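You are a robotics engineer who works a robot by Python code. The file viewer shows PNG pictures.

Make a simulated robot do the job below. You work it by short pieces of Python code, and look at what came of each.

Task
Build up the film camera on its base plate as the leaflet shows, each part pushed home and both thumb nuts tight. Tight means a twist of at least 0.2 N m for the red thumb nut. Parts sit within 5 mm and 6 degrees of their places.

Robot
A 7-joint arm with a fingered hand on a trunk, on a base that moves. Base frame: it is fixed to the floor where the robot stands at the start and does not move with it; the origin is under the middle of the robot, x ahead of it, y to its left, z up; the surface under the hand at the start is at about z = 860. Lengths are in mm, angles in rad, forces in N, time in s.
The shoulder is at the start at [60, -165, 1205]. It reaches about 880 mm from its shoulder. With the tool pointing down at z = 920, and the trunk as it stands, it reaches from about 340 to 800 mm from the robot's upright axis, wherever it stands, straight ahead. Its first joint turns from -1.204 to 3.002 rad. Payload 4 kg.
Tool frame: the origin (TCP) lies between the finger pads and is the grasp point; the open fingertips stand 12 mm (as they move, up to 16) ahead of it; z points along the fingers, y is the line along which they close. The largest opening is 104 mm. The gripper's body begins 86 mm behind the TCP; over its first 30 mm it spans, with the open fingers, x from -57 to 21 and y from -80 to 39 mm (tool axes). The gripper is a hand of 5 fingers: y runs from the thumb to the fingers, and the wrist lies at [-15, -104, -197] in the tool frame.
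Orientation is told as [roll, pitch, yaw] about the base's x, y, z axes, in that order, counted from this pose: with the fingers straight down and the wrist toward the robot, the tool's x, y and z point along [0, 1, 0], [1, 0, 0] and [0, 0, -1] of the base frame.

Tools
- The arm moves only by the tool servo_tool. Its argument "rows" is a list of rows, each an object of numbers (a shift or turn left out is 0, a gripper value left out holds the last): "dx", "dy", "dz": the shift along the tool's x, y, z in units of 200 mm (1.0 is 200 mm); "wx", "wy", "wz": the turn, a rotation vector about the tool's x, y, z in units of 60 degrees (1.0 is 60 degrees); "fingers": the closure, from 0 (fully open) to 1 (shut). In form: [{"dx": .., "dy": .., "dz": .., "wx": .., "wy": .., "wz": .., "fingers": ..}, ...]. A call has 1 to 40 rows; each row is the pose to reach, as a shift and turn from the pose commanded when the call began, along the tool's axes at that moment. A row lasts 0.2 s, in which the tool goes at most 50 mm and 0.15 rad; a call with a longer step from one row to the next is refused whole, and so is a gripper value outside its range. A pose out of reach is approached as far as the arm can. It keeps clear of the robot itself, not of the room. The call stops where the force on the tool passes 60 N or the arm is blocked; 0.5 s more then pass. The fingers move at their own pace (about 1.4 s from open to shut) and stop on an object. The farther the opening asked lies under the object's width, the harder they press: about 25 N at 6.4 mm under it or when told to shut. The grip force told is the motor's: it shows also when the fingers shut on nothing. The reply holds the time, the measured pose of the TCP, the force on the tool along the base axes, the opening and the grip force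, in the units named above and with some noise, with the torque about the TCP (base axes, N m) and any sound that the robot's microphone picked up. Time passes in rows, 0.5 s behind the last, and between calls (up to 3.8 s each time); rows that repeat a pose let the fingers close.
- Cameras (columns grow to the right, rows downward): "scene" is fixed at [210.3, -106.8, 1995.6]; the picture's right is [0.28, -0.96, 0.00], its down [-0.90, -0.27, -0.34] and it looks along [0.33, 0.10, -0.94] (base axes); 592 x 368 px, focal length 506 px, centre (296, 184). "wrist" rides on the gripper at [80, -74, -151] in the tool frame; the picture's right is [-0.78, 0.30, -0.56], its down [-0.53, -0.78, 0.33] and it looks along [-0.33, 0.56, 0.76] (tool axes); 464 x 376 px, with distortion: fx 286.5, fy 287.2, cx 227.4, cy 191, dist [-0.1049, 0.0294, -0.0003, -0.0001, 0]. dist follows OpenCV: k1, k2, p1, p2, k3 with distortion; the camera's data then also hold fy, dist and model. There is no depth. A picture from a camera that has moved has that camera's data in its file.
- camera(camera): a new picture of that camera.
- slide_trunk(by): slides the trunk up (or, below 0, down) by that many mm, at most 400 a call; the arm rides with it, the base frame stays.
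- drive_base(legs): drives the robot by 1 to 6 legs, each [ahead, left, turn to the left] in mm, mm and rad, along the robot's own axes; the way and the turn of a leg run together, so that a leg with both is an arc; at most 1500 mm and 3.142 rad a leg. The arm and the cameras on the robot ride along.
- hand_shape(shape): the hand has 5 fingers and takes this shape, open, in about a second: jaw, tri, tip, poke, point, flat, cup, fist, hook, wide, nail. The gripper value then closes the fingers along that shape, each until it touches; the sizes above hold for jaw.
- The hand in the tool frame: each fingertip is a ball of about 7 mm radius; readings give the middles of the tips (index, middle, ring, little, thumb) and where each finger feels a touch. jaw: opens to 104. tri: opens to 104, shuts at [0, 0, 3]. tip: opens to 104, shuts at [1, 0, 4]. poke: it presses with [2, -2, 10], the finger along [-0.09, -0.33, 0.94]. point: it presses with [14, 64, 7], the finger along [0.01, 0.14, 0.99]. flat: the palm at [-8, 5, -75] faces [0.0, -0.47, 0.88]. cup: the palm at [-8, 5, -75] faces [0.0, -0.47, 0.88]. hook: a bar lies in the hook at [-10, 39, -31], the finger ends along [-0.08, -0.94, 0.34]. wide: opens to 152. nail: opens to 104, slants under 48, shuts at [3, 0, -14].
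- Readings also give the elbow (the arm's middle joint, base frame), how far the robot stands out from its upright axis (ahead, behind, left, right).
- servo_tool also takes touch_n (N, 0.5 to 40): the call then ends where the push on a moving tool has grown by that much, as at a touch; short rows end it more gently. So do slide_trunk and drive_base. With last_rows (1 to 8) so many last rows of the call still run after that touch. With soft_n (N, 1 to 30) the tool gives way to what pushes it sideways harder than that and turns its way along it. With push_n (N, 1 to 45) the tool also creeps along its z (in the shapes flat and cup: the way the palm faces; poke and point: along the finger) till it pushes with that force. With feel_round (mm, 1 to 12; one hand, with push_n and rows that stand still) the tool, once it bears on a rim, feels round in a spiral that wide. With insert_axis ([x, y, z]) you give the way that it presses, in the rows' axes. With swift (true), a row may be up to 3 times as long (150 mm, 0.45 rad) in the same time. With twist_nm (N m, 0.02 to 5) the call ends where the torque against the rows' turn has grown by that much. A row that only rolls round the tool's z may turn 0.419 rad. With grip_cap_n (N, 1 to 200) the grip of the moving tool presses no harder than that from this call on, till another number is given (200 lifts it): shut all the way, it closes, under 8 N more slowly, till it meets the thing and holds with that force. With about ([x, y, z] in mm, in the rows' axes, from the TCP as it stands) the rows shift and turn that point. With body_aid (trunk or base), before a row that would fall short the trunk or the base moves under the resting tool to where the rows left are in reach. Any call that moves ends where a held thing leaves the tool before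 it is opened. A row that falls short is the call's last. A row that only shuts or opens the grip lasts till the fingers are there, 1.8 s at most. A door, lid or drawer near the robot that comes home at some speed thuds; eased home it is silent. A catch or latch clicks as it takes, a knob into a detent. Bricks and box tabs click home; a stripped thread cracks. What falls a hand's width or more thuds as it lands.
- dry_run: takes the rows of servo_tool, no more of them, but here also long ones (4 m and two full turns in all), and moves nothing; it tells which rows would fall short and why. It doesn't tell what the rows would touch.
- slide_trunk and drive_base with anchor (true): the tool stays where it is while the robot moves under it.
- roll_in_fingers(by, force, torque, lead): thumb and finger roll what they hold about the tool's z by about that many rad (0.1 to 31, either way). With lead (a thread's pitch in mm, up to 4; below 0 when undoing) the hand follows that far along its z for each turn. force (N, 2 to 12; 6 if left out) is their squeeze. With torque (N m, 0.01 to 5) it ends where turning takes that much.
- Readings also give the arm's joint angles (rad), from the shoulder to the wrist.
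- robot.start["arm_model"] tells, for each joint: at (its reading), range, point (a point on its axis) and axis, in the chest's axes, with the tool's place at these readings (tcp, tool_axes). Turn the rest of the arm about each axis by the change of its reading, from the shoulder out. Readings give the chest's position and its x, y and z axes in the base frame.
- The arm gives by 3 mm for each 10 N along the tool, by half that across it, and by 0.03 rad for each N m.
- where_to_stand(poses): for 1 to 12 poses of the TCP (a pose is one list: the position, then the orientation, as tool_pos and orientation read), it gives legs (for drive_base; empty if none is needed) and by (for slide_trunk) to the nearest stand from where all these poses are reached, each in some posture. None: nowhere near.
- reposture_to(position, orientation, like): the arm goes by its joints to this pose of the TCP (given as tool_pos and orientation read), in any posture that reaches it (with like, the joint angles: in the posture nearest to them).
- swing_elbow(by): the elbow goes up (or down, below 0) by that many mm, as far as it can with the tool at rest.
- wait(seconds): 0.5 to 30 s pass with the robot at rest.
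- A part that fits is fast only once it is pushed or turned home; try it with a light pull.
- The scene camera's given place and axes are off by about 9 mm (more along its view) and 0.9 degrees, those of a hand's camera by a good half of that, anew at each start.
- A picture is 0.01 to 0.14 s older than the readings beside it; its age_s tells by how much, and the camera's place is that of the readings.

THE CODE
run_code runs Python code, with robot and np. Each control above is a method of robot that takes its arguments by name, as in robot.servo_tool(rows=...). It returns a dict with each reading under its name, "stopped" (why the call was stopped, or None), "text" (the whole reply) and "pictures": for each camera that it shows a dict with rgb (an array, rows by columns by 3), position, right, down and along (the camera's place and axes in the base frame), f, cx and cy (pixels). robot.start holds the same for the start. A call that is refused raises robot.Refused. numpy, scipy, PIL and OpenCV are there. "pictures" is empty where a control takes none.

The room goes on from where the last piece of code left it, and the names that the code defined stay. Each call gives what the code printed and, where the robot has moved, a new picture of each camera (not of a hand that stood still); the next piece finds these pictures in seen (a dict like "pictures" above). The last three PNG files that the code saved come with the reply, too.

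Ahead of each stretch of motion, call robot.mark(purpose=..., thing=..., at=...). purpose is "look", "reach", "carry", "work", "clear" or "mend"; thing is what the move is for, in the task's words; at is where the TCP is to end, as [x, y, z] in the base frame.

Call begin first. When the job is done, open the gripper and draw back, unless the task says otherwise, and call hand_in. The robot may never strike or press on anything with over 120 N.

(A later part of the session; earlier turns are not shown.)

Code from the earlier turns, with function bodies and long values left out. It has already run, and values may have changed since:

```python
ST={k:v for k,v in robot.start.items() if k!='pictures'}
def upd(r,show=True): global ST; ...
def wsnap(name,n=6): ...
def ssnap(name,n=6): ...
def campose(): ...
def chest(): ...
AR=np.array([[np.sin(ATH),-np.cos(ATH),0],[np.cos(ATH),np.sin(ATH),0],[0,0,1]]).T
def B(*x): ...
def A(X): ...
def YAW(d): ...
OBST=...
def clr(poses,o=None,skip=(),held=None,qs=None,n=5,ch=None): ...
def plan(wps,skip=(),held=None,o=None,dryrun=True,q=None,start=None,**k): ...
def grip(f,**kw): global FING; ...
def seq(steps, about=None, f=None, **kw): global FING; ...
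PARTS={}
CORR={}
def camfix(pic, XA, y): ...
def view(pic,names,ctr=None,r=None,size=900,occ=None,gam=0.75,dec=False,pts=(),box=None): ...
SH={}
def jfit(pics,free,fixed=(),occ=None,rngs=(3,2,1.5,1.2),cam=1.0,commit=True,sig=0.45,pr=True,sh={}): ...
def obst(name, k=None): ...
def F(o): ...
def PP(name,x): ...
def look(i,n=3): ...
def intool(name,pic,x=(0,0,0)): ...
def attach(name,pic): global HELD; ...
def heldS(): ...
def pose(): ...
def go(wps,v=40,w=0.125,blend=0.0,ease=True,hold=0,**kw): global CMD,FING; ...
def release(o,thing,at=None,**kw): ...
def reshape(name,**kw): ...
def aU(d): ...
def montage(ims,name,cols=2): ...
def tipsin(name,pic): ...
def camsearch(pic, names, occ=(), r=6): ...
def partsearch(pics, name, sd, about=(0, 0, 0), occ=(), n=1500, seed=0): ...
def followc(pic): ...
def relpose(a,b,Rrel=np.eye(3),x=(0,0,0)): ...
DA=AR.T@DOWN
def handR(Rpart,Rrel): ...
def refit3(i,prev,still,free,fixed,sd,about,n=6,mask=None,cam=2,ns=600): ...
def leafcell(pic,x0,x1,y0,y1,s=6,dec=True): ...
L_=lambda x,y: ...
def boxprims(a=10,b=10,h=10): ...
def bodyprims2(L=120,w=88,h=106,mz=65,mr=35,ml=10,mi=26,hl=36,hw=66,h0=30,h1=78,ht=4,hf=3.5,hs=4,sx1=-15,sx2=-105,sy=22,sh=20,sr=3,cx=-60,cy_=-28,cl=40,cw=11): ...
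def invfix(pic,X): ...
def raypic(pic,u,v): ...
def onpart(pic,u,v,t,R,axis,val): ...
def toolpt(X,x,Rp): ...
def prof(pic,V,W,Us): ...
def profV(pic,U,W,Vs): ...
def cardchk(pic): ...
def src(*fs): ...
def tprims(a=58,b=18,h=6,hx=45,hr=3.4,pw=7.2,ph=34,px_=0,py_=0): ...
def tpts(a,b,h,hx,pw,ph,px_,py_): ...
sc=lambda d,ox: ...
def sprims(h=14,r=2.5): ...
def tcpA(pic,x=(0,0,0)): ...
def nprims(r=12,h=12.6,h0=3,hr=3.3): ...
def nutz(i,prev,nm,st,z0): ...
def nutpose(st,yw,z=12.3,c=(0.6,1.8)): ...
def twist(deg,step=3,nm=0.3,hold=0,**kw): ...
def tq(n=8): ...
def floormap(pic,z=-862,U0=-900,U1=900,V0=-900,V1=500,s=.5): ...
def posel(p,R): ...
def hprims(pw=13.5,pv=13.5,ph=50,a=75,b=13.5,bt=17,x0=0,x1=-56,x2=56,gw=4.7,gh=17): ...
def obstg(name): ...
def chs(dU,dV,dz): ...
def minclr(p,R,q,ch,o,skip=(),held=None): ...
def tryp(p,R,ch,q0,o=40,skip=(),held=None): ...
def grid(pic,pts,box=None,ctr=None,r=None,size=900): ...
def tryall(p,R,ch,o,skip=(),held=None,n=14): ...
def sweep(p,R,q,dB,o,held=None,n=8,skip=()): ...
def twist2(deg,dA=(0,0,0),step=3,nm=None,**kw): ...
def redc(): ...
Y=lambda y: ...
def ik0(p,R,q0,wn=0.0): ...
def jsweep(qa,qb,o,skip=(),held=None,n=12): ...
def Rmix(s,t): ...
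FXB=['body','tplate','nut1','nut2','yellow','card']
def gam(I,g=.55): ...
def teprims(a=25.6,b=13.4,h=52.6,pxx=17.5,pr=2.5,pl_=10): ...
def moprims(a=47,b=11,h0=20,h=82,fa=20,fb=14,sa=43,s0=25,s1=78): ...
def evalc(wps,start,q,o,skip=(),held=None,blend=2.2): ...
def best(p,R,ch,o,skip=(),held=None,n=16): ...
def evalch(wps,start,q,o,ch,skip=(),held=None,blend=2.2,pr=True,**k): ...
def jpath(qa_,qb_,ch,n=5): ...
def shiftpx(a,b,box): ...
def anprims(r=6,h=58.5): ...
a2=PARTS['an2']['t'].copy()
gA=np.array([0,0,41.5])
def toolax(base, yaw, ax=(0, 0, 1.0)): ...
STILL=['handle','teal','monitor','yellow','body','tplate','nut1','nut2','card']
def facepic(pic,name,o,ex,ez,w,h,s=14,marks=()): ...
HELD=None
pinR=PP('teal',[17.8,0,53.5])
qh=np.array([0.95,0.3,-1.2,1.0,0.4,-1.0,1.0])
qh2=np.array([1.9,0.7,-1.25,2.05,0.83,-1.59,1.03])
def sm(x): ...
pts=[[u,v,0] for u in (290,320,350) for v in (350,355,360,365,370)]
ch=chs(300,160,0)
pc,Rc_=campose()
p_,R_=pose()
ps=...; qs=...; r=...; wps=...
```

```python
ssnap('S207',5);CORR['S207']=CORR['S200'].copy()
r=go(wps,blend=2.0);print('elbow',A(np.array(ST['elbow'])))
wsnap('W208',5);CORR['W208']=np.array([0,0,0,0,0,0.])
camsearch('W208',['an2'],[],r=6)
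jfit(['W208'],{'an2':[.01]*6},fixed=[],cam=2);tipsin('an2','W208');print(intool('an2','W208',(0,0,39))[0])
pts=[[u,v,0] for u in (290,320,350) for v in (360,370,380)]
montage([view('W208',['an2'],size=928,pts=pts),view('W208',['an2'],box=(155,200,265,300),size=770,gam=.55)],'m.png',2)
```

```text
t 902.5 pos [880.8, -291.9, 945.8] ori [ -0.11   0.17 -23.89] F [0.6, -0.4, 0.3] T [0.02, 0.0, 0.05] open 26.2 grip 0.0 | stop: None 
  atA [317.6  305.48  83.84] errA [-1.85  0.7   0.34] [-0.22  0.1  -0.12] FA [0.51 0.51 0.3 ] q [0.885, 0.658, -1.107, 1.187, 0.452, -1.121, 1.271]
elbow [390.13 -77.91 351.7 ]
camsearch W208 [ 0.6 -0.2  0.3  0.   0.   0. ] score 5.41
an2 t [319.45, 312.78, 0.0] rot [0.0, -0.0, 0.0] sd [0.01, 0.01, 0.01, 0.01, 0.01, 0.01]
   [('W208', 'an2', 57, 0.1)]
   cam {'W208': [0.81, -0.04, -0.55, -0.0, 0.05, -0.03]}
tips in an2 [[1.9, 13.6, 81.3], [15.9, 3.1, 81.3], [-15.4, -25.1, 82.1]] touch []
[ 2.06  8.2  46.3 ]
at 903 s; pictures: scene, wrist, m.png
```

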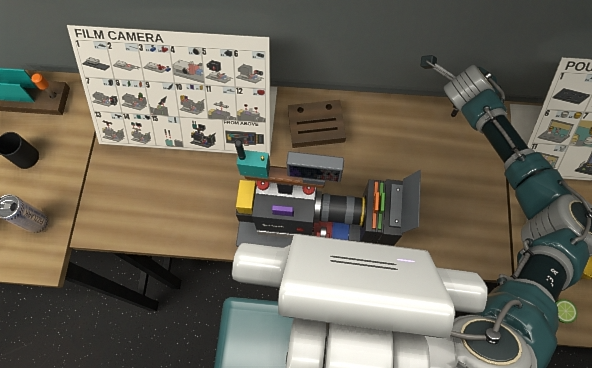

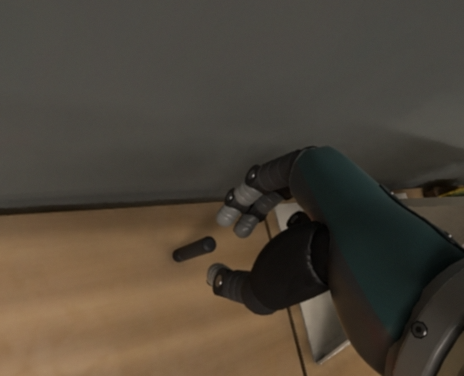

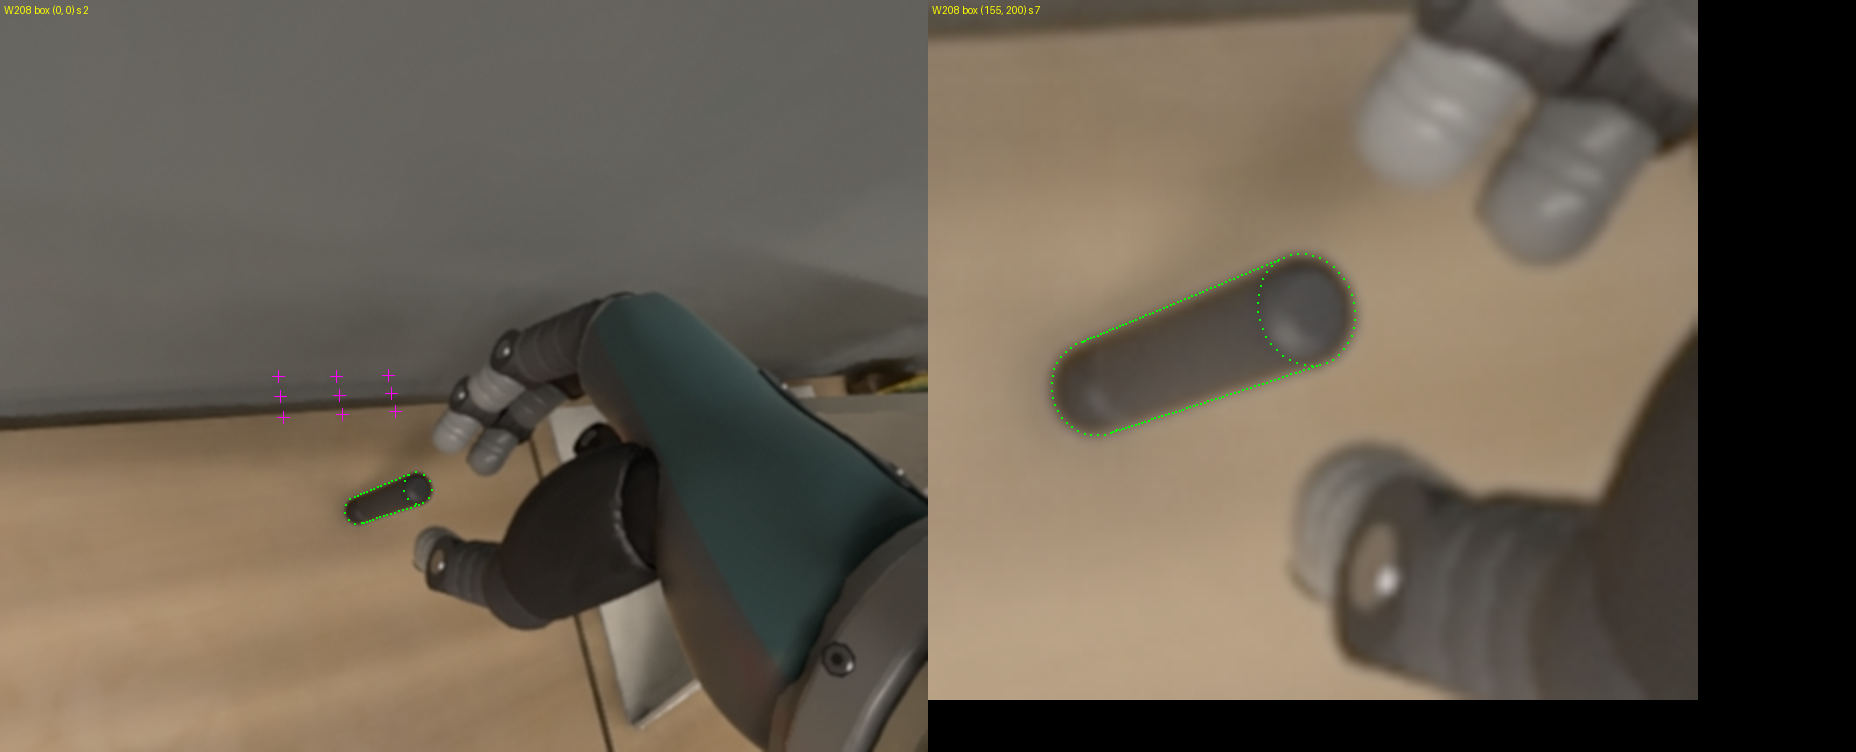

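```python
reshape('an2',**SH['an1'][1])
tcA=np.array([-0.7,1.7,3.3])
pc,Rc_=campose();x=intool('an2','W208',(0,0,39))[0];d=Rc_@(x-tcA);dA=d@AR;print(dA)
wps=[(pc+AR@(dA*[.95,.95,.35]),Rc_,None,16),(pc+d,Rc_,F(22),16)]
ps,qs=plan(wps,o=26,blend=1.2,skip=['table'],dryrun=False)
r=go(wps,blend=1.2,touch_n=3)
wsnap('W209',5);CORR['W209']=CORR['W208'].copy();camsearch('W209',['an2'],[],r=3)
jfit(['W209'],{'an2':[.01]*6},fixed=[],cam=1.5)
tipsin('an2','W209');print(intool('an2','W209',(0,0,39))[0],ST['fingertips'])
montage([view('W209',['an2'],box=(155,190,275,310),size=960,gam=0.55)],'m.png',1)
```

```text
[  1.35   6.72 -43.04]
rows 4 err 0.0 q [0.86, 0.58, -1.12, 1.01, 0.43, -1.0, 1.26] margin [2.01, 0.98, 1.45, 0.98, 2.41, 0.91, 1.74] elbowA [366.72 -71.07 338.73]
clear: [('ant2', 4, 'row1', 's5'), ('wall', 9, 'row3', 's2'), ('lf2_9', 82, 'row0', 's16'), ('lf2_10', 84, 'row0', 's16'), ('lf2_8', 85, 'row0', 's16')]
t 904.7 pos [888.9, -291.1, 904.4] ori [ -0.11   0.17 -23.89] F [0.5, 0.1, 0.1] T [0.0, -0.04, -0.02] open 21.5 grip 0.0 | stop: None 
  atA [318.71 313.22  42.  ] errA [0.16 1.53 0.34] [ 0.04 -0.14  0.12] FA [-0.    0.51  0.1 ] q [0.871, 0.588, -1.14, 1.031, 0.429, -1.011, 1.279]
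camsearch W209 [ 1.   0.6 -0.4 -0.   0.  -0. ] score 4.89
an2 t [319.45, 312.78, 0.0] rot [0.0, -0.0, 0.0] sd [0.01, 0.01, 0.01, 0.01, 0.01, 0.01]
   [('W209', 'an2', 58, 0.09)]
   cam {'W209': [-0.05, 0.25, 0.41, 0.07, -0.05, 0.03]}
tips in an2 [[2.1, 18.4, 37.8], [16.8, 8.2, 37.6], [-11.9, -16.7, 39.2]] touch []
[-0.19  1.29  2.85] [[8.7, 17.5, 4.0], [-9.2, 17.7, 4.2], [-25.2, -6.8, -56.4], [-36.5, -7.2, -61.5], [-0.1, -19.2, 2.8]]
at 905 s; pictures: scene, wrist, m.png
```

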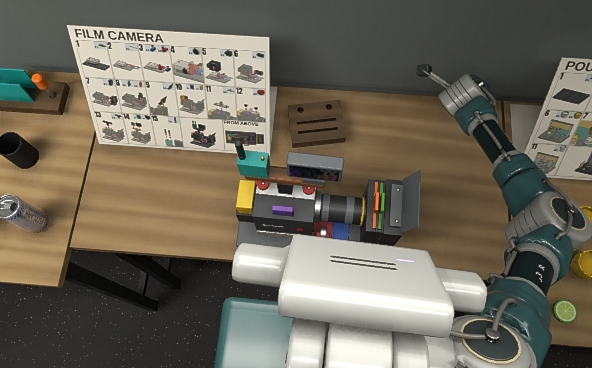

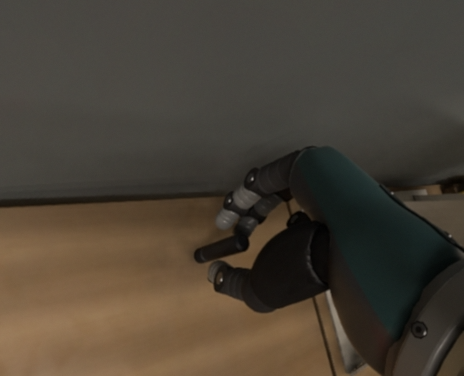

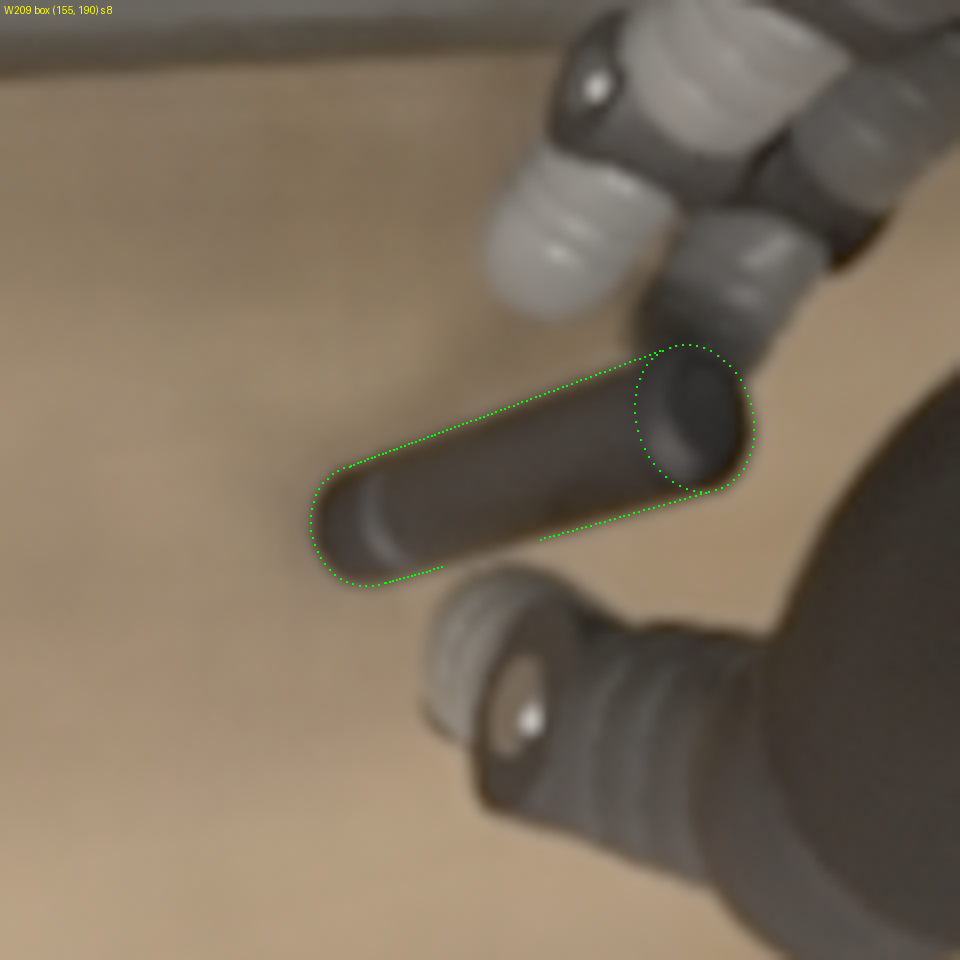

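```python
r=grip(1.0,grip_cap_n=5);print(ST.get('touch'))
r=grip(1.0,grip_cap_n=10);print(ST.get('touch'))
wsnap('W210',6);CORR['W210']=np.zeros(6);PARTS['an2']['t']=camfix('W209',a2[None],CORR['W209'])[0]
partsearch(['W210'],'an2',[1,1,.01,1.5,1.5,.01],about=PP('an2',[0,0,30]),occ=[],n=400)
jfit(['W210'],{'an2':[1,1,.3,1.5,1.5,.01]},fixed=[],cam=.01)
tipsin('an2','W210');attach('an2','W210');print(intool('an2','W210',(0,0,39))[0],HELD[2][:,2])
montage([view('W210',['an2'],box=(175,210,265,280),size=900,gam=0.5)],'m.png',1)
```

```text
t 906.0 pos [889.1, -291.5, 904.7] ori [ -0.11   0.17 -24.01] F [-0.6, -0.6, -0.4] T [-0.01, 0.03, 0.02] open 5.9 grip 5.5 | stop: None 
  tips [[9.1, 8.6, 3.4], [-7.9, 9.2, 4.0], [-24.8, -6.7, -59.0], [-35.7, -8.3, -64.6], [-0.1, -11.7, 2.2]]
[[5.1, 4.3, 3.9], [-3.9, 6.1, 3.6], None, None, [0.0, -5.3, 3.3]]
t 906.7 pos [889.1, -291.3, 904.7] ori [ -0.11   0.17 -24.01] F [-0.4, 0.6, 0.4] T [-0.01, 0.02, 0.03] open 4.5 grip 9.6 | stop: None 
  tips [[8.1, 6.5, 3.5], [-8.9, 9.1, 3.8], [-25.0, -6.6, -64.6], [-35.9, -6.6, -68.6], [0.2, -11.1, 2.7]]
[[4.5, 5.7, 3.7], [-5.1, 6.4, 4.2], None, None, [-1.2, -5.1, 3.3]]
partsearch an2 [-1.5 -0.3 -0.  -0.7 -0.1 -0. ] score 4.36 from 4.14 [np.float64(4.36), np.float64(4.36), np.float64(4.36), np.float64(4.36), np.float64(4.32)]
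an2 t [317.68, 312.55, 4.12] rot [-0.9, 0.75, 0.0] sd [0.26, 0.12, 0.29, 0.18, 0.35, 0.01]
   [('W210', 'an2', 36, 0.09)]
   cam {'W210': [-0.0, -0.0, -0.0, -0.0, 0.0, -0.0]}
tips in an2 [[-2.1, 9.2, 35.1], [13.3, 1.6, 34.9], [-5.8, -9.7, 35.6]] touch [[0.3, 6.5, 34.9], [8.6, 1.6, 34.4], [-1.2, -5.6, 35.1]]
held an2 at [ 1.11 -0.43 38.5 ] rot off deg [[-0.82  0.58 -0.  ]
 [ 0.58  0.82  0.02]
 [ 0.01  0.01 -1.  ]]
[ 1.02  0.25 -0.49] [-0.    0.02 -1.  ]
at 907 s; pictures: scene, wrist, m.png
```

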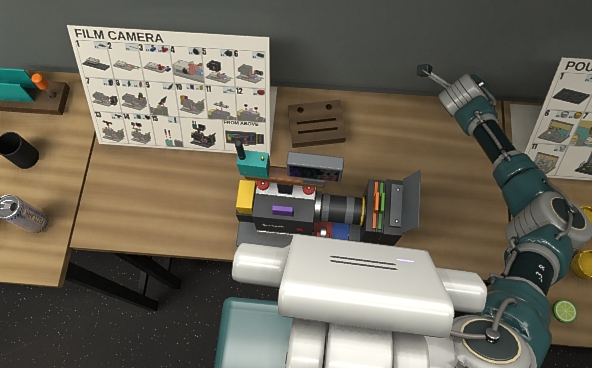

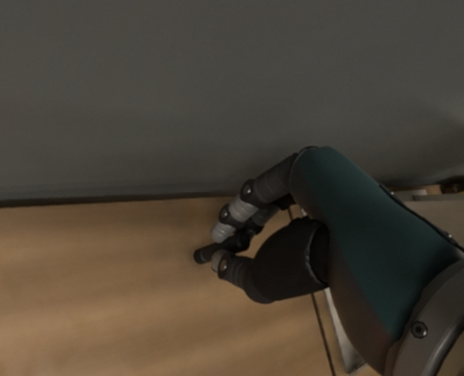

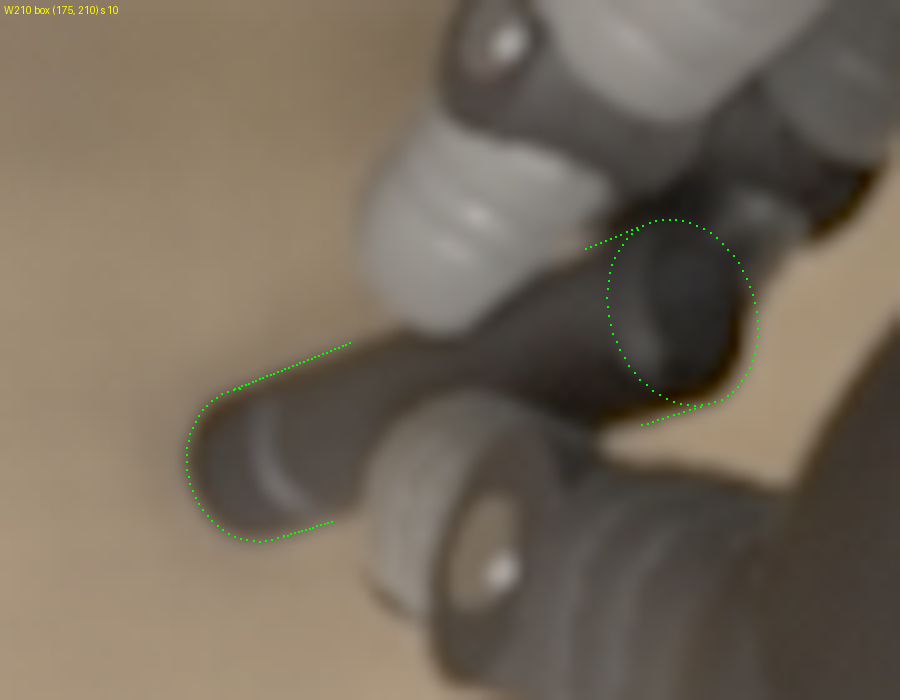

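```python
PARTS['an2']['t']=camfix('W209',a2[None],CORR['W209'])[0];PARTS['an2']['R']=np.eye(3)
jfit(['W210'],{'an2':[.7,.7,.1,1,1,.01]},fixed=[],cam=.01,rngs=(1.5,1.2,1.2))
tipsin('an2','W210');attach('an2','W210');print(intool('an2','W210',(0,0,39))[0],HELD[2][:,2])
montage([view('W210',['an2'],box=(175,210,265,280),size=900,gam=0.5)],'m.png',1)
OBST.pop('ant2',None);LV=0
CORR['S207']=CORR['S200'].copy()
jfit(['S207','W206'],{'an1':[.6,.6,1,1,1,.01],'teal':[1,1,1,1,1,1],'monitor':[1,1,1,1,1,1],'handle':[.3,.3,.3,.7,.7,.7]},fixed=FXB,cam=2)
obst('teal');obst('an1');obst('monitor');pinR=PP('teal',[17.8,0,53.5]);print(pinR)
pc,Rc_=campose();qn=np.array(ST['joint angles'])
# option 1: place from this stand
for yw in (-5,5):
    pT,RT=toolax(pinR+[0,0,20.5],yw)
    wps=[(pc+AR@[0,-12,50],Rc_,None,22),(B([250,230,300]),Y(-20)),(B([60,110,430]),RT),(pT+AR@[25,12,25],RT),(pT,RT,None,22)]
    ps,qs=plan(wps,o=8,held=heldS(),blend=2.0,skip=['table'])
    ps2,qs2=evalch([toolax(pinR,yw)],(pT,RT),qs[-1],8,chest(),skip=['teal#2'])
```

```text
an2 t [319.6, 312.88, 0.54] rot [-0.76, 0.95, 0.0] sd [0.21, 0.12, 0.1, 0.21, 0.39, 0.01]
   [('W210', 'an2', 32, 0.08)]
   cam {'W210': [0.0, -0.0, 0.0, -0.0, 0.0, -0.0]}
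tips in an2 [[-4.2, 8.9, 38.6], [11.2, 1.3, 38.5], [-7.9, -10.0, 39.2]] touch [[-1.8, 6.2, 38.4], [6.5, 1.3, 38.0], [-3.3, -5.9, 38.7]]
held an2 at [-0.27  0.95 42.09] rot off deg [[-0.82  0.58 -0.01]
 [ 0.58  0.82  0.02]
 [ 0.02  0.01 -1.  ]]
[-0.53  1.63  3.09] [-0.01  0.02 -1.  ]
an1 t [-132.28, 20.1, 318.75] rot [-0.19, 0.1, 0.0] sd [0.18, 0.22, 0.38, 0.25, 0.22, 0.01]
teal t [-114.53, 19.86, 263.37] rot [0.2, 0.24, -1.54] sd [0.19, 0.18, 0.41, 0.17, 0.24, 0.2]
monitor t [-6.24, 17.34, 263.32] rot [0.56, 0.28, -1.75] sd [0.33, 0.21, 0.4, 0.19, 0.32, 0.17]
handle t [-60.02, 18.35, 185.4] rot [-0.3, -0.9, 178.49] sd [0.19, 0.15, 0.26, 0.17, 0.26, 0.19]
   [('S207', 'an1', 32, 0.08), ('S207', 'teal', 74, 0.14), ('S207', 'monitor', 92, 0.29), ('S207', 'handle', 92, 0.14), ('S207', 'body', 154, 0.23), ('S207', 'tplate', 48, 0.22), ('S207', 'nut1', 23, 0.31), ('S207', 'nut2', 21, 0.34), ('S207', 'yellow', 35, 0.24), ('S207', 'card', 26, 0.29), ('W206', 'an1', 65, 0.09), ('W206', 'teal', 94, 0.18), ('W206', 'monitor', 74, 0.21), ('W206', 'handle', 116, 0.13), ('W206', 'body', 198, 0.16), ('W206', 'tplate', 67, 0.21), ('W206', 'nut1', 29, 0.27), ('W206', 'nut2', 19, 0.18), ('W206', 'yellow', 54, 0.45), ('W206', 'card', 37, 0.46)]
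   cam {'S207': [-0.85, -0.75, -1.14, 0.0, 0.0, -0.0], 'W206': [-1.98, -1.23, 1.11, 0.1, -0.05, -0.3]}
[-96.51  19.19 316.79]
rows 23 err 0.0 q [1.77, 0.08, -1.53, 2.11, 1.19, -1.86, 2.05] margin [1.2, 0.48, 1.03, 0.33, 1.68, 0.03, 0.95] elbowA [202.22  33.47 588.58]
clear: [('teal#2', 10, 'row22', 's29'), ('wall', 12, 'row0', 's4'), ('an1#0', 13, 'row22', 's0'), ('teal#0', 20, 'row22', 's28'), ('monitor#0', 21, 'row19', 's31')]
every row is in reach

    rows 3 err 0 q [1.82, 0.07, -1.64, 2.12, 1.19, -1.76, 2.1] mg [1.15, 0.48, 0.93, 0.4, 1.67, 0.19, 0.9] dqmax 0.04 el [200.0, 30.0, 603.0] (13, 'an1#0', 0, 0) end (13, 'an1#0', 0)
rows 23 err 0.0 q [1.69, 0.14, -1.48, 2.16, 1.09, -1.83, 1.85] margin [1.28, 0.54, 1.09, 0.3, 1.77, 0.1, 1.15] elbowA [220.97  36.76 562.8 ]
clear: [('teal#2', 10, 'row22', 's29'), ('an1#0', 11, 'row22', 's0'), ('wall', 12, 'row0', 's4'), ('teal#0', 20, 'row22', 's28'), ('monitor#0', 21, 'row19', 's31')]
every row is in reach

    rows 3 err 0 q [1.73, 0.14, -1.58, 2.17, 1.09, -1.74, 1.91] mg [1.24, 0.54, 0.99, 0.35, 1.76, 0.21, 1.09] dqmax 0.04 el [221.0, 35.0, 576.0] (11, 'an1#0', 0, 0) end (11, 'an1#0', 0)
at 907 s; pictures: scene, wrist, m.png
```

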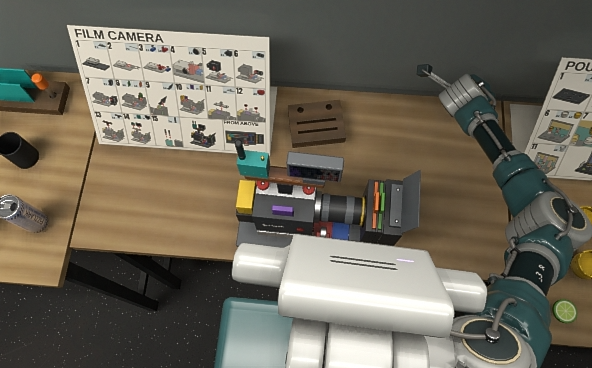

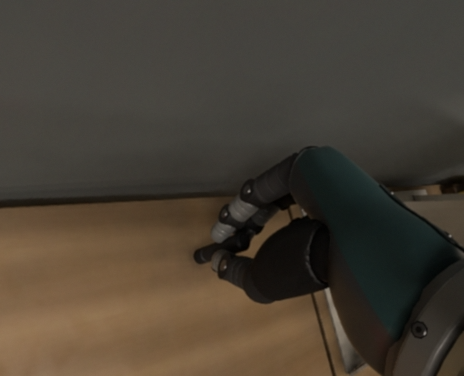

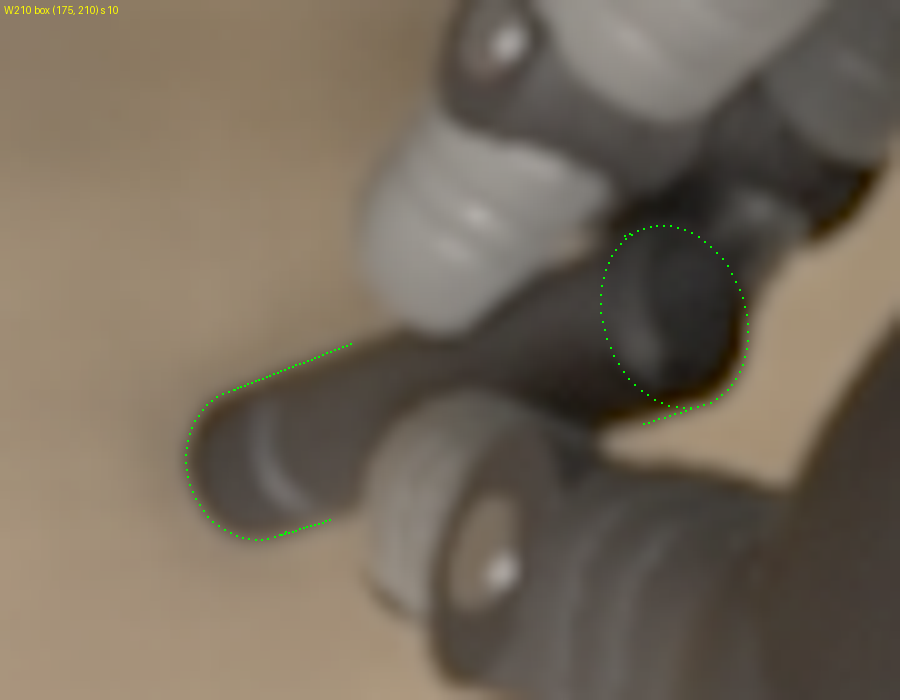

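```python
pT,RT=toolax(pinR+[0,0,20.5],0)
carry=pT+AR@[300+6,160,38]
wps=[(pc+AR@[0,-12,50],Rc_,None,22),(B([275,235,250]),Y(-18)),(carry,RT)]
ps,qs=plan(wps,o=8,held=heldS(),blend=2.0,skip=['table'])
sweep(ps[-1][0],ps[-1][1],qs[-1],[-300,-160,0],8,held=heldS())
robot.mark(purpose='carry',thing='second antenna',at=toolax(pinR,0)[0].round().tolist())
r=go(wps,blend=2.0);print(ST.get('touch'))
if not r['stopped'] and ST['opening']>2:
    p_,R_=pose();sweep(p_,R_,np.array(ST['joint angles']),[-300,-160,0],8,held=heldS())
    r=upd(robot.drive_base(legs=[[-160,300,0]]));CMD=None;print(r['stopped'],A(pose()[0]),ST['robot x, y, heading'],ST.get('touch'))
    pics=look(211,6);CORR['S211']=CORR['S207'].copy();CORR['W211']=np.array([-0.5,-1,1.5,0,0,0.])
    STILL=['handle','teal','monitor','an1','yellow','body','tplate','nut1','nut2','card']
    followc('W211');camsearch('W211',STILL,['an2'],r=5);followc('W211');relpose('an2','teal')
    montage([view('W211',['an2']+STILL,box=(80,160,300,376),size=900)],'m.png',1)
```

```text
rows 14 err 0.0 q [1.33, 0.96, -0.97, 2.03, 1.06, -1.61, 0.91] margin [1.64, 1.0, 1.43, 0.48, 1.81, 0.4, 1.73] elbowA [465.48 -94.75 483.04]
clear: [('wall', 12, 'row0', 's4'), ('lf2_9', 79, 'row2', 's16'), ('lf2_10', 81, 'row2', 's16'), ('lf2_11', 83, 'row3', 's16'), ('lf2_8', 83, 'row2', 's16')]
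every row is in reach

sweep [(146, 'wall', 2), (156, 'flag#1', 30), (133, 'monitor#0', 29), (93, 'monitor#0', 29), (63, 'monitor#0', 30), (44, 'monitor#0', 30), (33, 'monitor#0', 30), (29, 'an1#0', 28)] elbow end [ 165. -255.  483.]
t 909.9 pos [729.9, -211.1, 1277.6] ori [-0.29 -1.32 11.34] F [0.4, -0.2, -0.6] T [0.02, -0.04, -0.02] open 4.1 grip 10.1 | stop: None 
  atA [210.33 173.36 414.59] errA [ 1.38 -4.15 -2.76] [0.3  0.2  0.16] FA [ 0.27  0.35 -0.6 ] q [1.267, 0.955, -0.913, 2.058, 1.028, -1.63, 0.904]
[[5.5, 5.6, 3.7], [-5.1, 6.2, 4.4], None, None, [-0.2, -4.6, 2.7]]
sweep [(150, 'wall', 2), (151, 'flag#1', 30), (130, 'monitor#0', 29), (89, 'monitor#0', 29), (59, 'monitor#0', 30), (40, 'monitor#0', 30), (30, 'monitor#0', 30), (30, 'an1#0', 28)] elbow end [ 163. -257.  473.]
t 912.7 pos [515.6, 45.9, 1277.2] ori [-0.34 -1.15 10.94] F [-0.1, -0.3, 0.2] T [0.01, 0.0, 0.0] open 5.4 grip 10.4 | stop: None 
None [-84.57  12.85 415.12] [-51.2, 121.5, 0.194] [[4.6, 5.0, 3.8], [-5.1, 5.8, 4.5], None, None, [0.6, -5.3, 2.9]]
camsearch W211 [-0.9 -0.7  1.5  0.   0.   0. ] score 5.24
  an2 in teal [30.46, -3.53, 109.09] rot err [-0.13, -0.17, 36.32]
at 913 s; pictures: scene, wrist, m.png
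```

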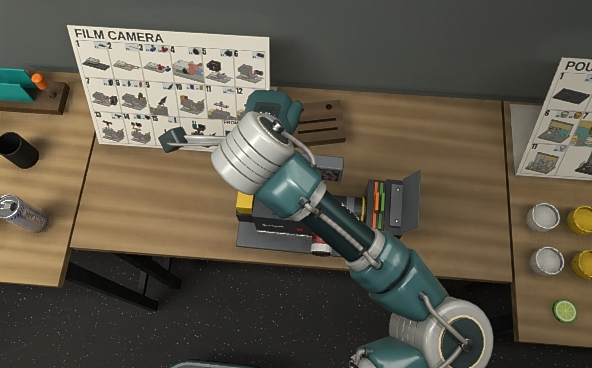

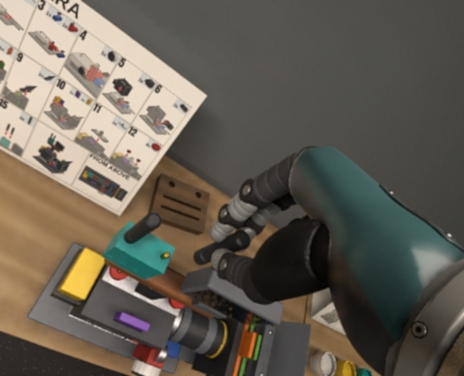

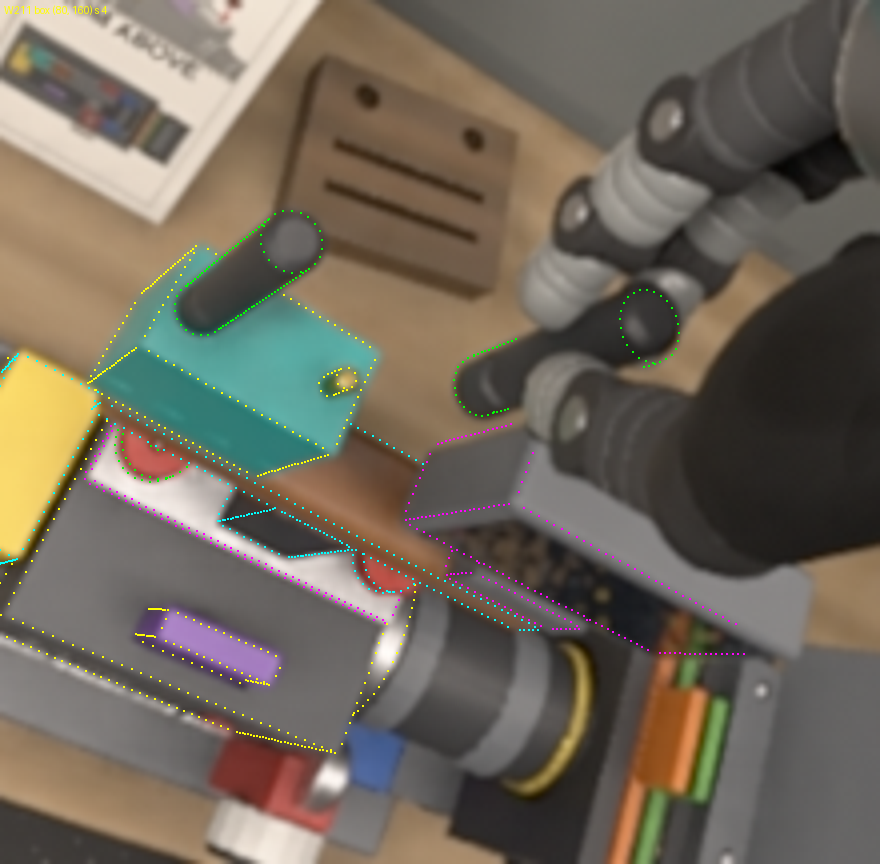

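```python
jfit(['W211','S207','W206'],{'an1':[.6,.6,1,1,1,.01],'teal':[1,1,1,1,1,1],'monitor':[1,1,1,1,1,1],'handle':[.3,.3,.3,.7,.7,.7]},fixed=FXB,occ=['an2'],cam=2,pr=False)
followc('W211');relpose('an2','teal');relpose('teal','handle',YAW(180));relpose('monitor','handle',YAW(180))
tg=PP('teal',[17.8,0,69]);dA=tg-PARTS['an2']['t'];print(dA,PARTS['an2']['R'][:,2])
pc,Rc_=campose()
wps=[(pc+AR@(dA*[.8,.8,.45]),Rc_,None,18),(pc+AR@dA,Rc_,None,14)]
ps,qs=plan(wps,o=8,held=heldS(),blend=1.2,dryrun=False)
r=go(wps,blend=1.2,touch_n=2.5)
wsnap('W212',6);CORR['W212']=CORR['W211'].copy()
followc('W212');camsearch('W212',STILL,['an2'],r=3);jfit(['W212'],{'teal':[.01]*6},fixed=['monitor','handle','an1'],occ=['an2'],cam=2,pr=False);followc('W212');relpose('an2','teal');tp=PARTS['an2']['t'].copy()
jfit(['W212'],{'an2':[.6,.6,.2,1,1,.01]},fixed=['teal','monitor','handle','an1'],cam=2)
relpose('an2','teal');tipsin('an2','W212')
montage([view('W212',['an2']+STILL,box=(135,205,260,300),size=1250,gam=.6,dec=True)],'m.png',1)
```

```text
an2 in teal [30.35, -3.24, 108.39] rot err [-0.14, -0.22, 36.59]
  teal in handle [54.24, -0.77, 78.13] rot err [0.36, -0.55, 0.0]
  monitor in handle [-55.27, -1.67, 75.65] rot err [-1.46, 0.66, 0.03]
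[-12.66   3.7  -39.31] [ 0. -0.  1.]
rows 4 err 0.0 q [1.23, 0.95, -1.0, 2.06, 0.96, -1.55, 0.95] margin [1.7, 1.34, 1.56, 0.46, 1.84, 0.39, 2.05] elbowA [ 165.86 -261.39  464.92]
clear: [('teal#2', 7, 'row3', 's33'), ('an1#0', 11, 'row3', 's0'), ('teal#0', 17, 'row3', 's30'), ('teal#1', 27, 'row3', 's28'), ('monitor#0', 38, 'row1', 's32')]
t 914.9 pos [517.6, 60.0, 1238.1] ori [-0.34 -1.15 10.94] F [-0.3, 0.1, -0.1] T [0.0, 0.01, -0.01] open 4.7 grip 10.2 | stop: None 
  atA [-97.87  16.65 375.68] errA [-0.1   0.26 -0.85] [ 0.02 -0.    0.02] FA [-0.16 -0.27 -0.1 ] q [1.196, 0.932, -0.956, 2.066, 0.939, -1.583, 0.942]
camsearch W212 [-1.3 -1.6  2.1  0.  -0.  -0.2] score 5.05
  an2 in teal [17.12, 0.06, 69.3] rot err [-0.13, -0.22, 36.46]
an2 t [-96.58, 18.8, 332.49] rot [-1.85, 0.37, 34.87] sd [0.2, 0.19, 0.2, 0.25, 0.27, 0.01]
   [('W212', 'an2', 35, 0.14), ('W212', 'teal', 111, 0.1), ('W212', 'monitor', 58, 0.26), ('W212', 'handle', 113, 0.15), ('W212', 'an1', 61, 0.12)]
   cam {'W212': [-1.1, -1.87, 1.53, 0.05, -0.0, -0.2]}
  an2 in teal [17.53, -0.53, 69.31] rot err [-2.1, 0.11, 36.45]
tips in an2 [[-5.4, 10.2, 38.2], [11.2, 0.4, 38.8], [-7.4, -10.0, 40.1]] touch [[-3.4, 4.6, 38.1], [6.2, 0.2, 38.0], [-3.7, -6.3, 38.9]]
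at 915 s; pictures: scene, wrist, m.png
```

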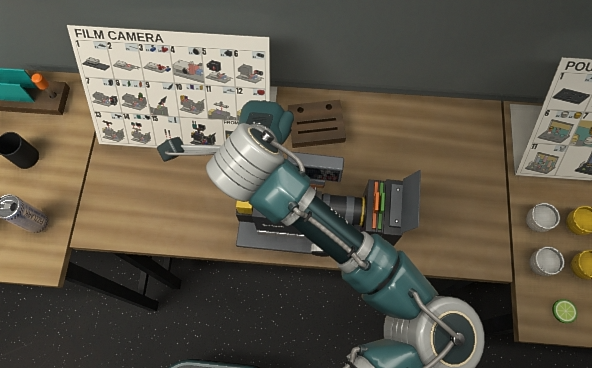

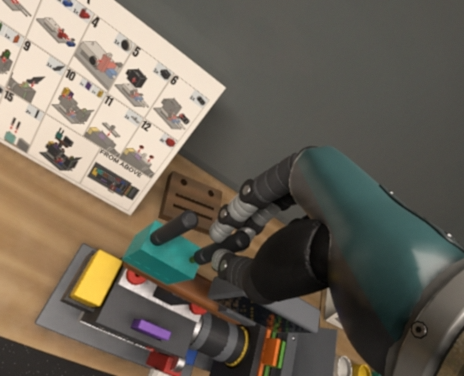

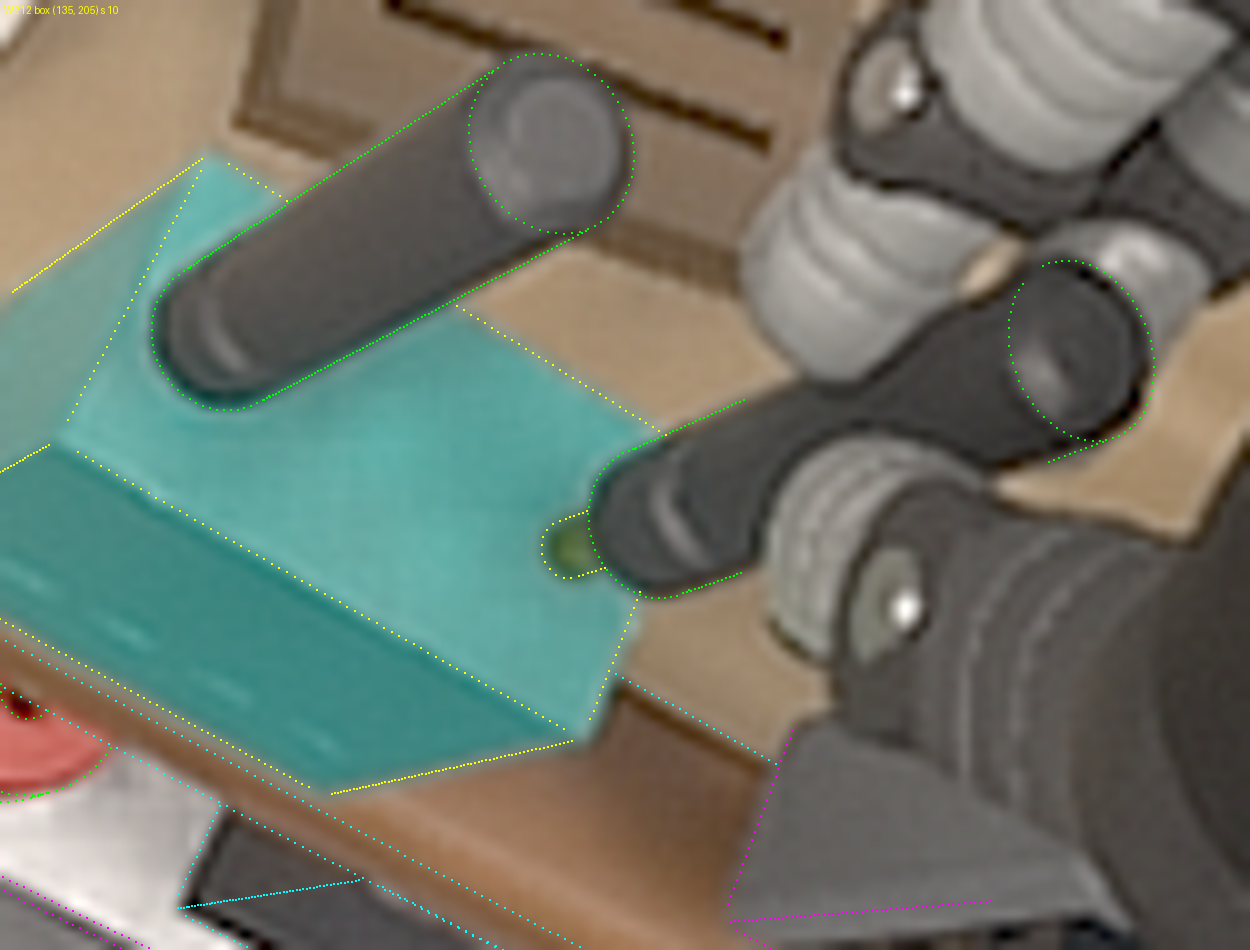

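```python
attach('an2','W212');ab=PARTS['an2']['t'].copy()
st=[([0.2,0.3,-1],[1.0,0,0])]+[([0.3,0.5,-z],[1.6,0,0]) for z in (2.5,4.5,6.5,8.5,11,13.5,16,18,20)]
r=seq(st,about=ab,touch_n=2.5);print(ST.get('touch'))
wsnap('W213',6);CORR['W213']=CORR['W212'].copy()
followc('W213');camsearch('W213',STILL,['an2'],r=2.5);jfit(['W213'],{'teal':[.01]*6},fixed=['monitor','handle','an1'],occ=['an2'],cam=2,pr=False);followc('W213');relpose('an2','teal')
jfit(['W213'],{'an2':[.6,.6,.7,1,1,.01]},fixed=['teal','monitor','handle','an1'],cam=2)
relpose('an2','teal');tipsin('an2','W213')
montage([view('W213',['an2']+STILL,box=(135,195,260,300),size=1250,gam=.6,dec=True)],'m.png',1)
```

```text
held an2 at [-0.64  0.33 41.98] rot off deg [[-0.82  0.58 -0.  ]
 [ 0.57  0.82  0.05]
 [ 0.03  0.04 -1.  ]]
t 917.3 pos [515.6, 57.6, 1224.7] ori [-0.06 -2.69 10.89] F [0.9, 0.6, 1.0] T [0.02, -0.02, -0.02] open 4.0 grip 9.6 | stop: stopped in row 10: the force on the tool changed by as much as was asked; the commanded pose now lies on the row's line, as far along as the tool got {'heard': 'snap', 'stopped in row 10': "the force on the tool changed by as much as was asked; the commanded pose now lies on the row's line, as far along as the tool got"}
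  moved [  1.1   -1.19 -14.06] [1.56 0.28 0.13] nowA [-97.15  14.43 361.99] FA [-0.41  1.    1.  ] TA [0.02, 0.02, -0.02]
[[5.6, 4.7, 5.3], [-5.2, 6.4, 4.1], None, None, [-0.8, -5.3, 2.7]]
camsearch W213 [-0.8 -1.5  1.7  0.  -0.  -0.2] score 4.76
  an2 in teal [18.18, -0.49, 55.42] rot err [-0.69, -0.04, 36.16]
an2 t [-96.37, 18.85, 318.48] rot [-0.15, 0.51, 34.58] sd [0.27, 0.27, 0.56, 0.26, 0.3, 0.01]
   [('W213', 'an2', 34, 0.13), ('W213', 'teal', 105, 0.32), ('W213', 'monitor', 55, 0.41), ('W213', 'handle', 119, 0.14), ('W213', 'an1', 66, 0.17)]
   cam {'W213': [-0.04, -3.39, 1.19, 0.25, 0.03, 0.22]}
  an2 in teal [17.81, -0.5, 55.3] rot err [-0.4, 0.27, 36.16]
tips in an2 [[-5.8, 8.1, 38.4], [11.4, 0.5, 38.9], [-8.1, -10.1, 40.4]] touch [[-3.5, 5.7, 36.8], [6.2, 0.8, 38.2], [-4.1, -6.2, 39.0]]
at 917 s; pictures: scene, wrist, m.png
```

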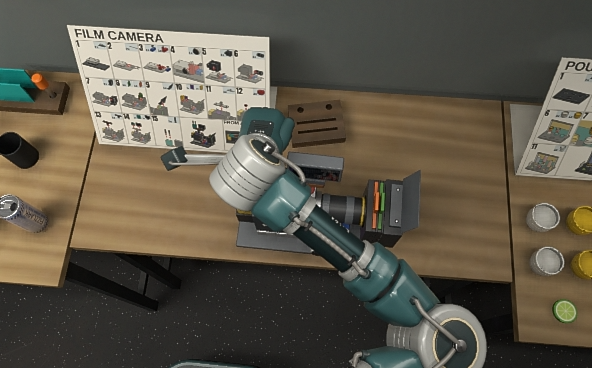

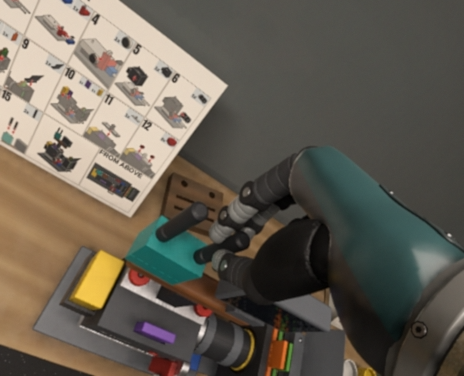

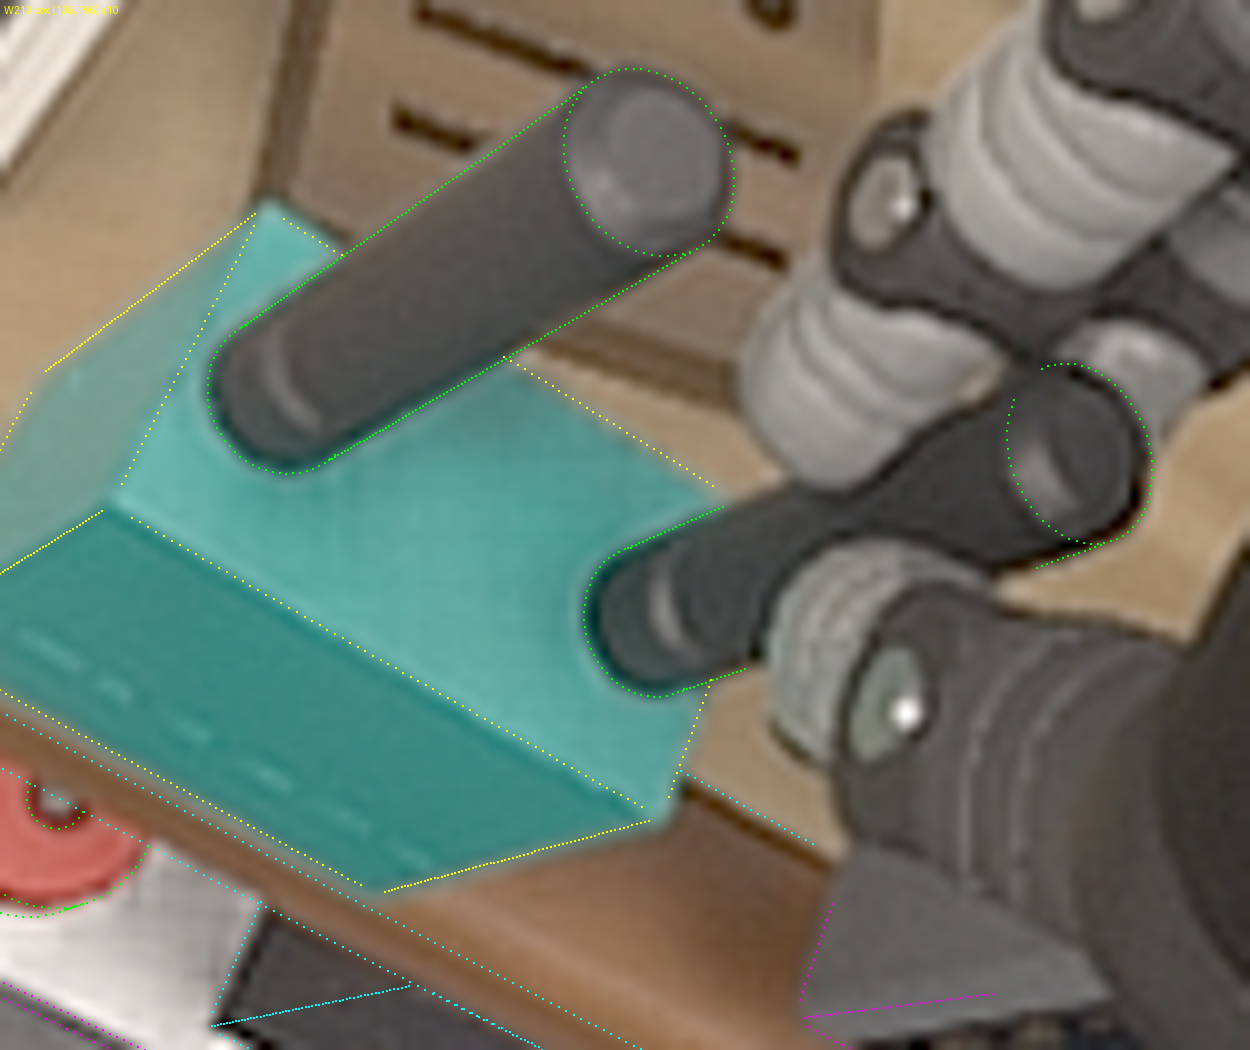

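```python
HELD=None;obst('an2');obst('an1')
pc,Rc_=campose()
release(26,'second antenna',at=pc+AR@[0,0,50],grip_cap_n=8)
print(np.array(ST['force'])@AR,ST.get('touch'))
wsnap('W214',4);CORR['W214']=CORR['W213'].copy()
pc,Rc_=campose();qn=np.array(ST['joint angles'])
CP=np.array([80,-74,-151.]);Rcam=np.array([[-0.78,0.30,-0.56],[-0.53,-0.78,0.33],[-0.33,0.56,0.76]])
def wproj(p,R,XA):
    X=(np.array([B(x) for x in XA])-(p+R@CP))@R@Rcam.T;return (np.array([227,191])+280*X[:,:2]/X[:,2:]).round().tolist()
for pitch,yaw,cU,cV in [(35,0,-60,-280),(45,0,-60,-290),(45,15,-60,-290),(55,0,-60,-300),(35,15,-80,-270)]:
    R=AR@YAW(yaw)@aU(pitch)@DA;p=B([cU,cV,263])-R@CP
    wps=[(pc+AR@[0,0,42],Rc_,None,18),(pc+AR@[25,-55,50],Y(4)),(B([A(p)[0]-10,-120,330]),AR@YAW(yaw*.7)@aU(pitch*.5)@DA),(p,R,F(60))]
    print(pitch,yaw,'tcp',A(p).round(),'px',wproj(p,R,[[-140,18,262],[15,18,262],[-133,18,376],[-60,18,177]]))
    evalch(wps,(pc,Rc_),qn,40,chest(),skip=['an2#0'],blend=1.8)
montage([view('W214',[],box=(100,170,300,340),size=1000,gam=.6,dec=True)],'m.png',1)
```

```text
t 919.0 pos [515.5, 57.3, 1224.6] ori [-0.17 -2.69 10.89] F [-0.6, 0.5, 1.0] T [-0.01, -0.02, 0.0] open 27.4 grip 0.1 | stop: None 
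  tips [[8.6, 19.7, 3.5], [-8.7, 20.3, 4.3], [-24.9, -6.9, -55.8], [-36.2, -7.4, -62.6], [-0.8, -21.1, 2.7]]
[-0.61 -0.49  1.  ] None
35 0 tcp [  20. -133.  182.] px [[127.0, -14.0], [261.0, 101.0], [216.0, -150.0], [154.0, 122.0]]
    rows 13 err 55 q [0.66, 1.55, -1.73, 2.3, -0.94, -1.01, 2.21] mg [1.71, 0.76, 0.83, 0.02, 1.74, 0.42, 0.8] dqmax 0.45 el [238.0, -450.0, 501.0] (17, 'an1#0', 0, 0) end (60, 'body#0', 0)
45 0 tcp [  20. -131.  209.] px [[99.0, 41.0], [228.0, 139.0], [176.0, -64.0], [125.0, 162.0]]
    rows 13 err 76 q [0.68, 1.54, -1.81, 2.29, -1.14, -1.16, 2.3] mg [1.71, 0.74, 0.76, 0.02, 1.72, 0.42, 0.7] dqmax 0.54 el [238.0, -449.0, 499.0] (17, 'an1#0', 0, 0) end (74, 'body#0', 0)
45 15 tcp [ -24. -116.  209.] px [[173.0, 98.0], [287.0, 185.0], [245.0, 8.0], [187.0, 204.0]]
    rows 13 err 72 q [0.71, 1.53, -1.76, 2.24, -1.32, -0.9, 2.4] mg [1.71, 0.79, 0.81, 0.02, 1.55, 0.42, 0.6] dqmax 0.58 el [238.0, -445.0, 497.0] (17, 'an1#0', 0, 0) end (56, 'card#0', 5)
55 0 tcp [  20. -134.  237.] px [[69.0, 91.0], [198.0, 177.0], [143.0, 1.0], [96.0, 205.0]]
    rows 14 err 91 q [0.67, 1.53, -1.85, 2.28, -1.31, -1.32, 2.36] mg [1.71, 0.73, 0.71, 0.02, 1.55, 0.42, 0.64] dqmax 0.50 el [238.0, -448.0, 495.0] (17, 'an1#0', 0, 0) end (100, 'body#0', 0)
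35 15 tcp [ -41. -107.  182.] px [[217.0, 63.0], [336.0, 166.0], [307.0, -47.0], [225.0, 180.0]]
    rows 13 err 66 q [0.53, 1.47, -1.49, 2.25, -0.99, -0.75, 2.15] mg [1.69, 0.89, 1.08, 0.02, 1.75, 0.42, 0.86] dqmax 0.43 el [235.0, -436.0, 480.0] (17, 'an1#0', 0, 0) end (33, 'body#0', 5)
at 919 s; pictures: scene, wrist, m.png
```

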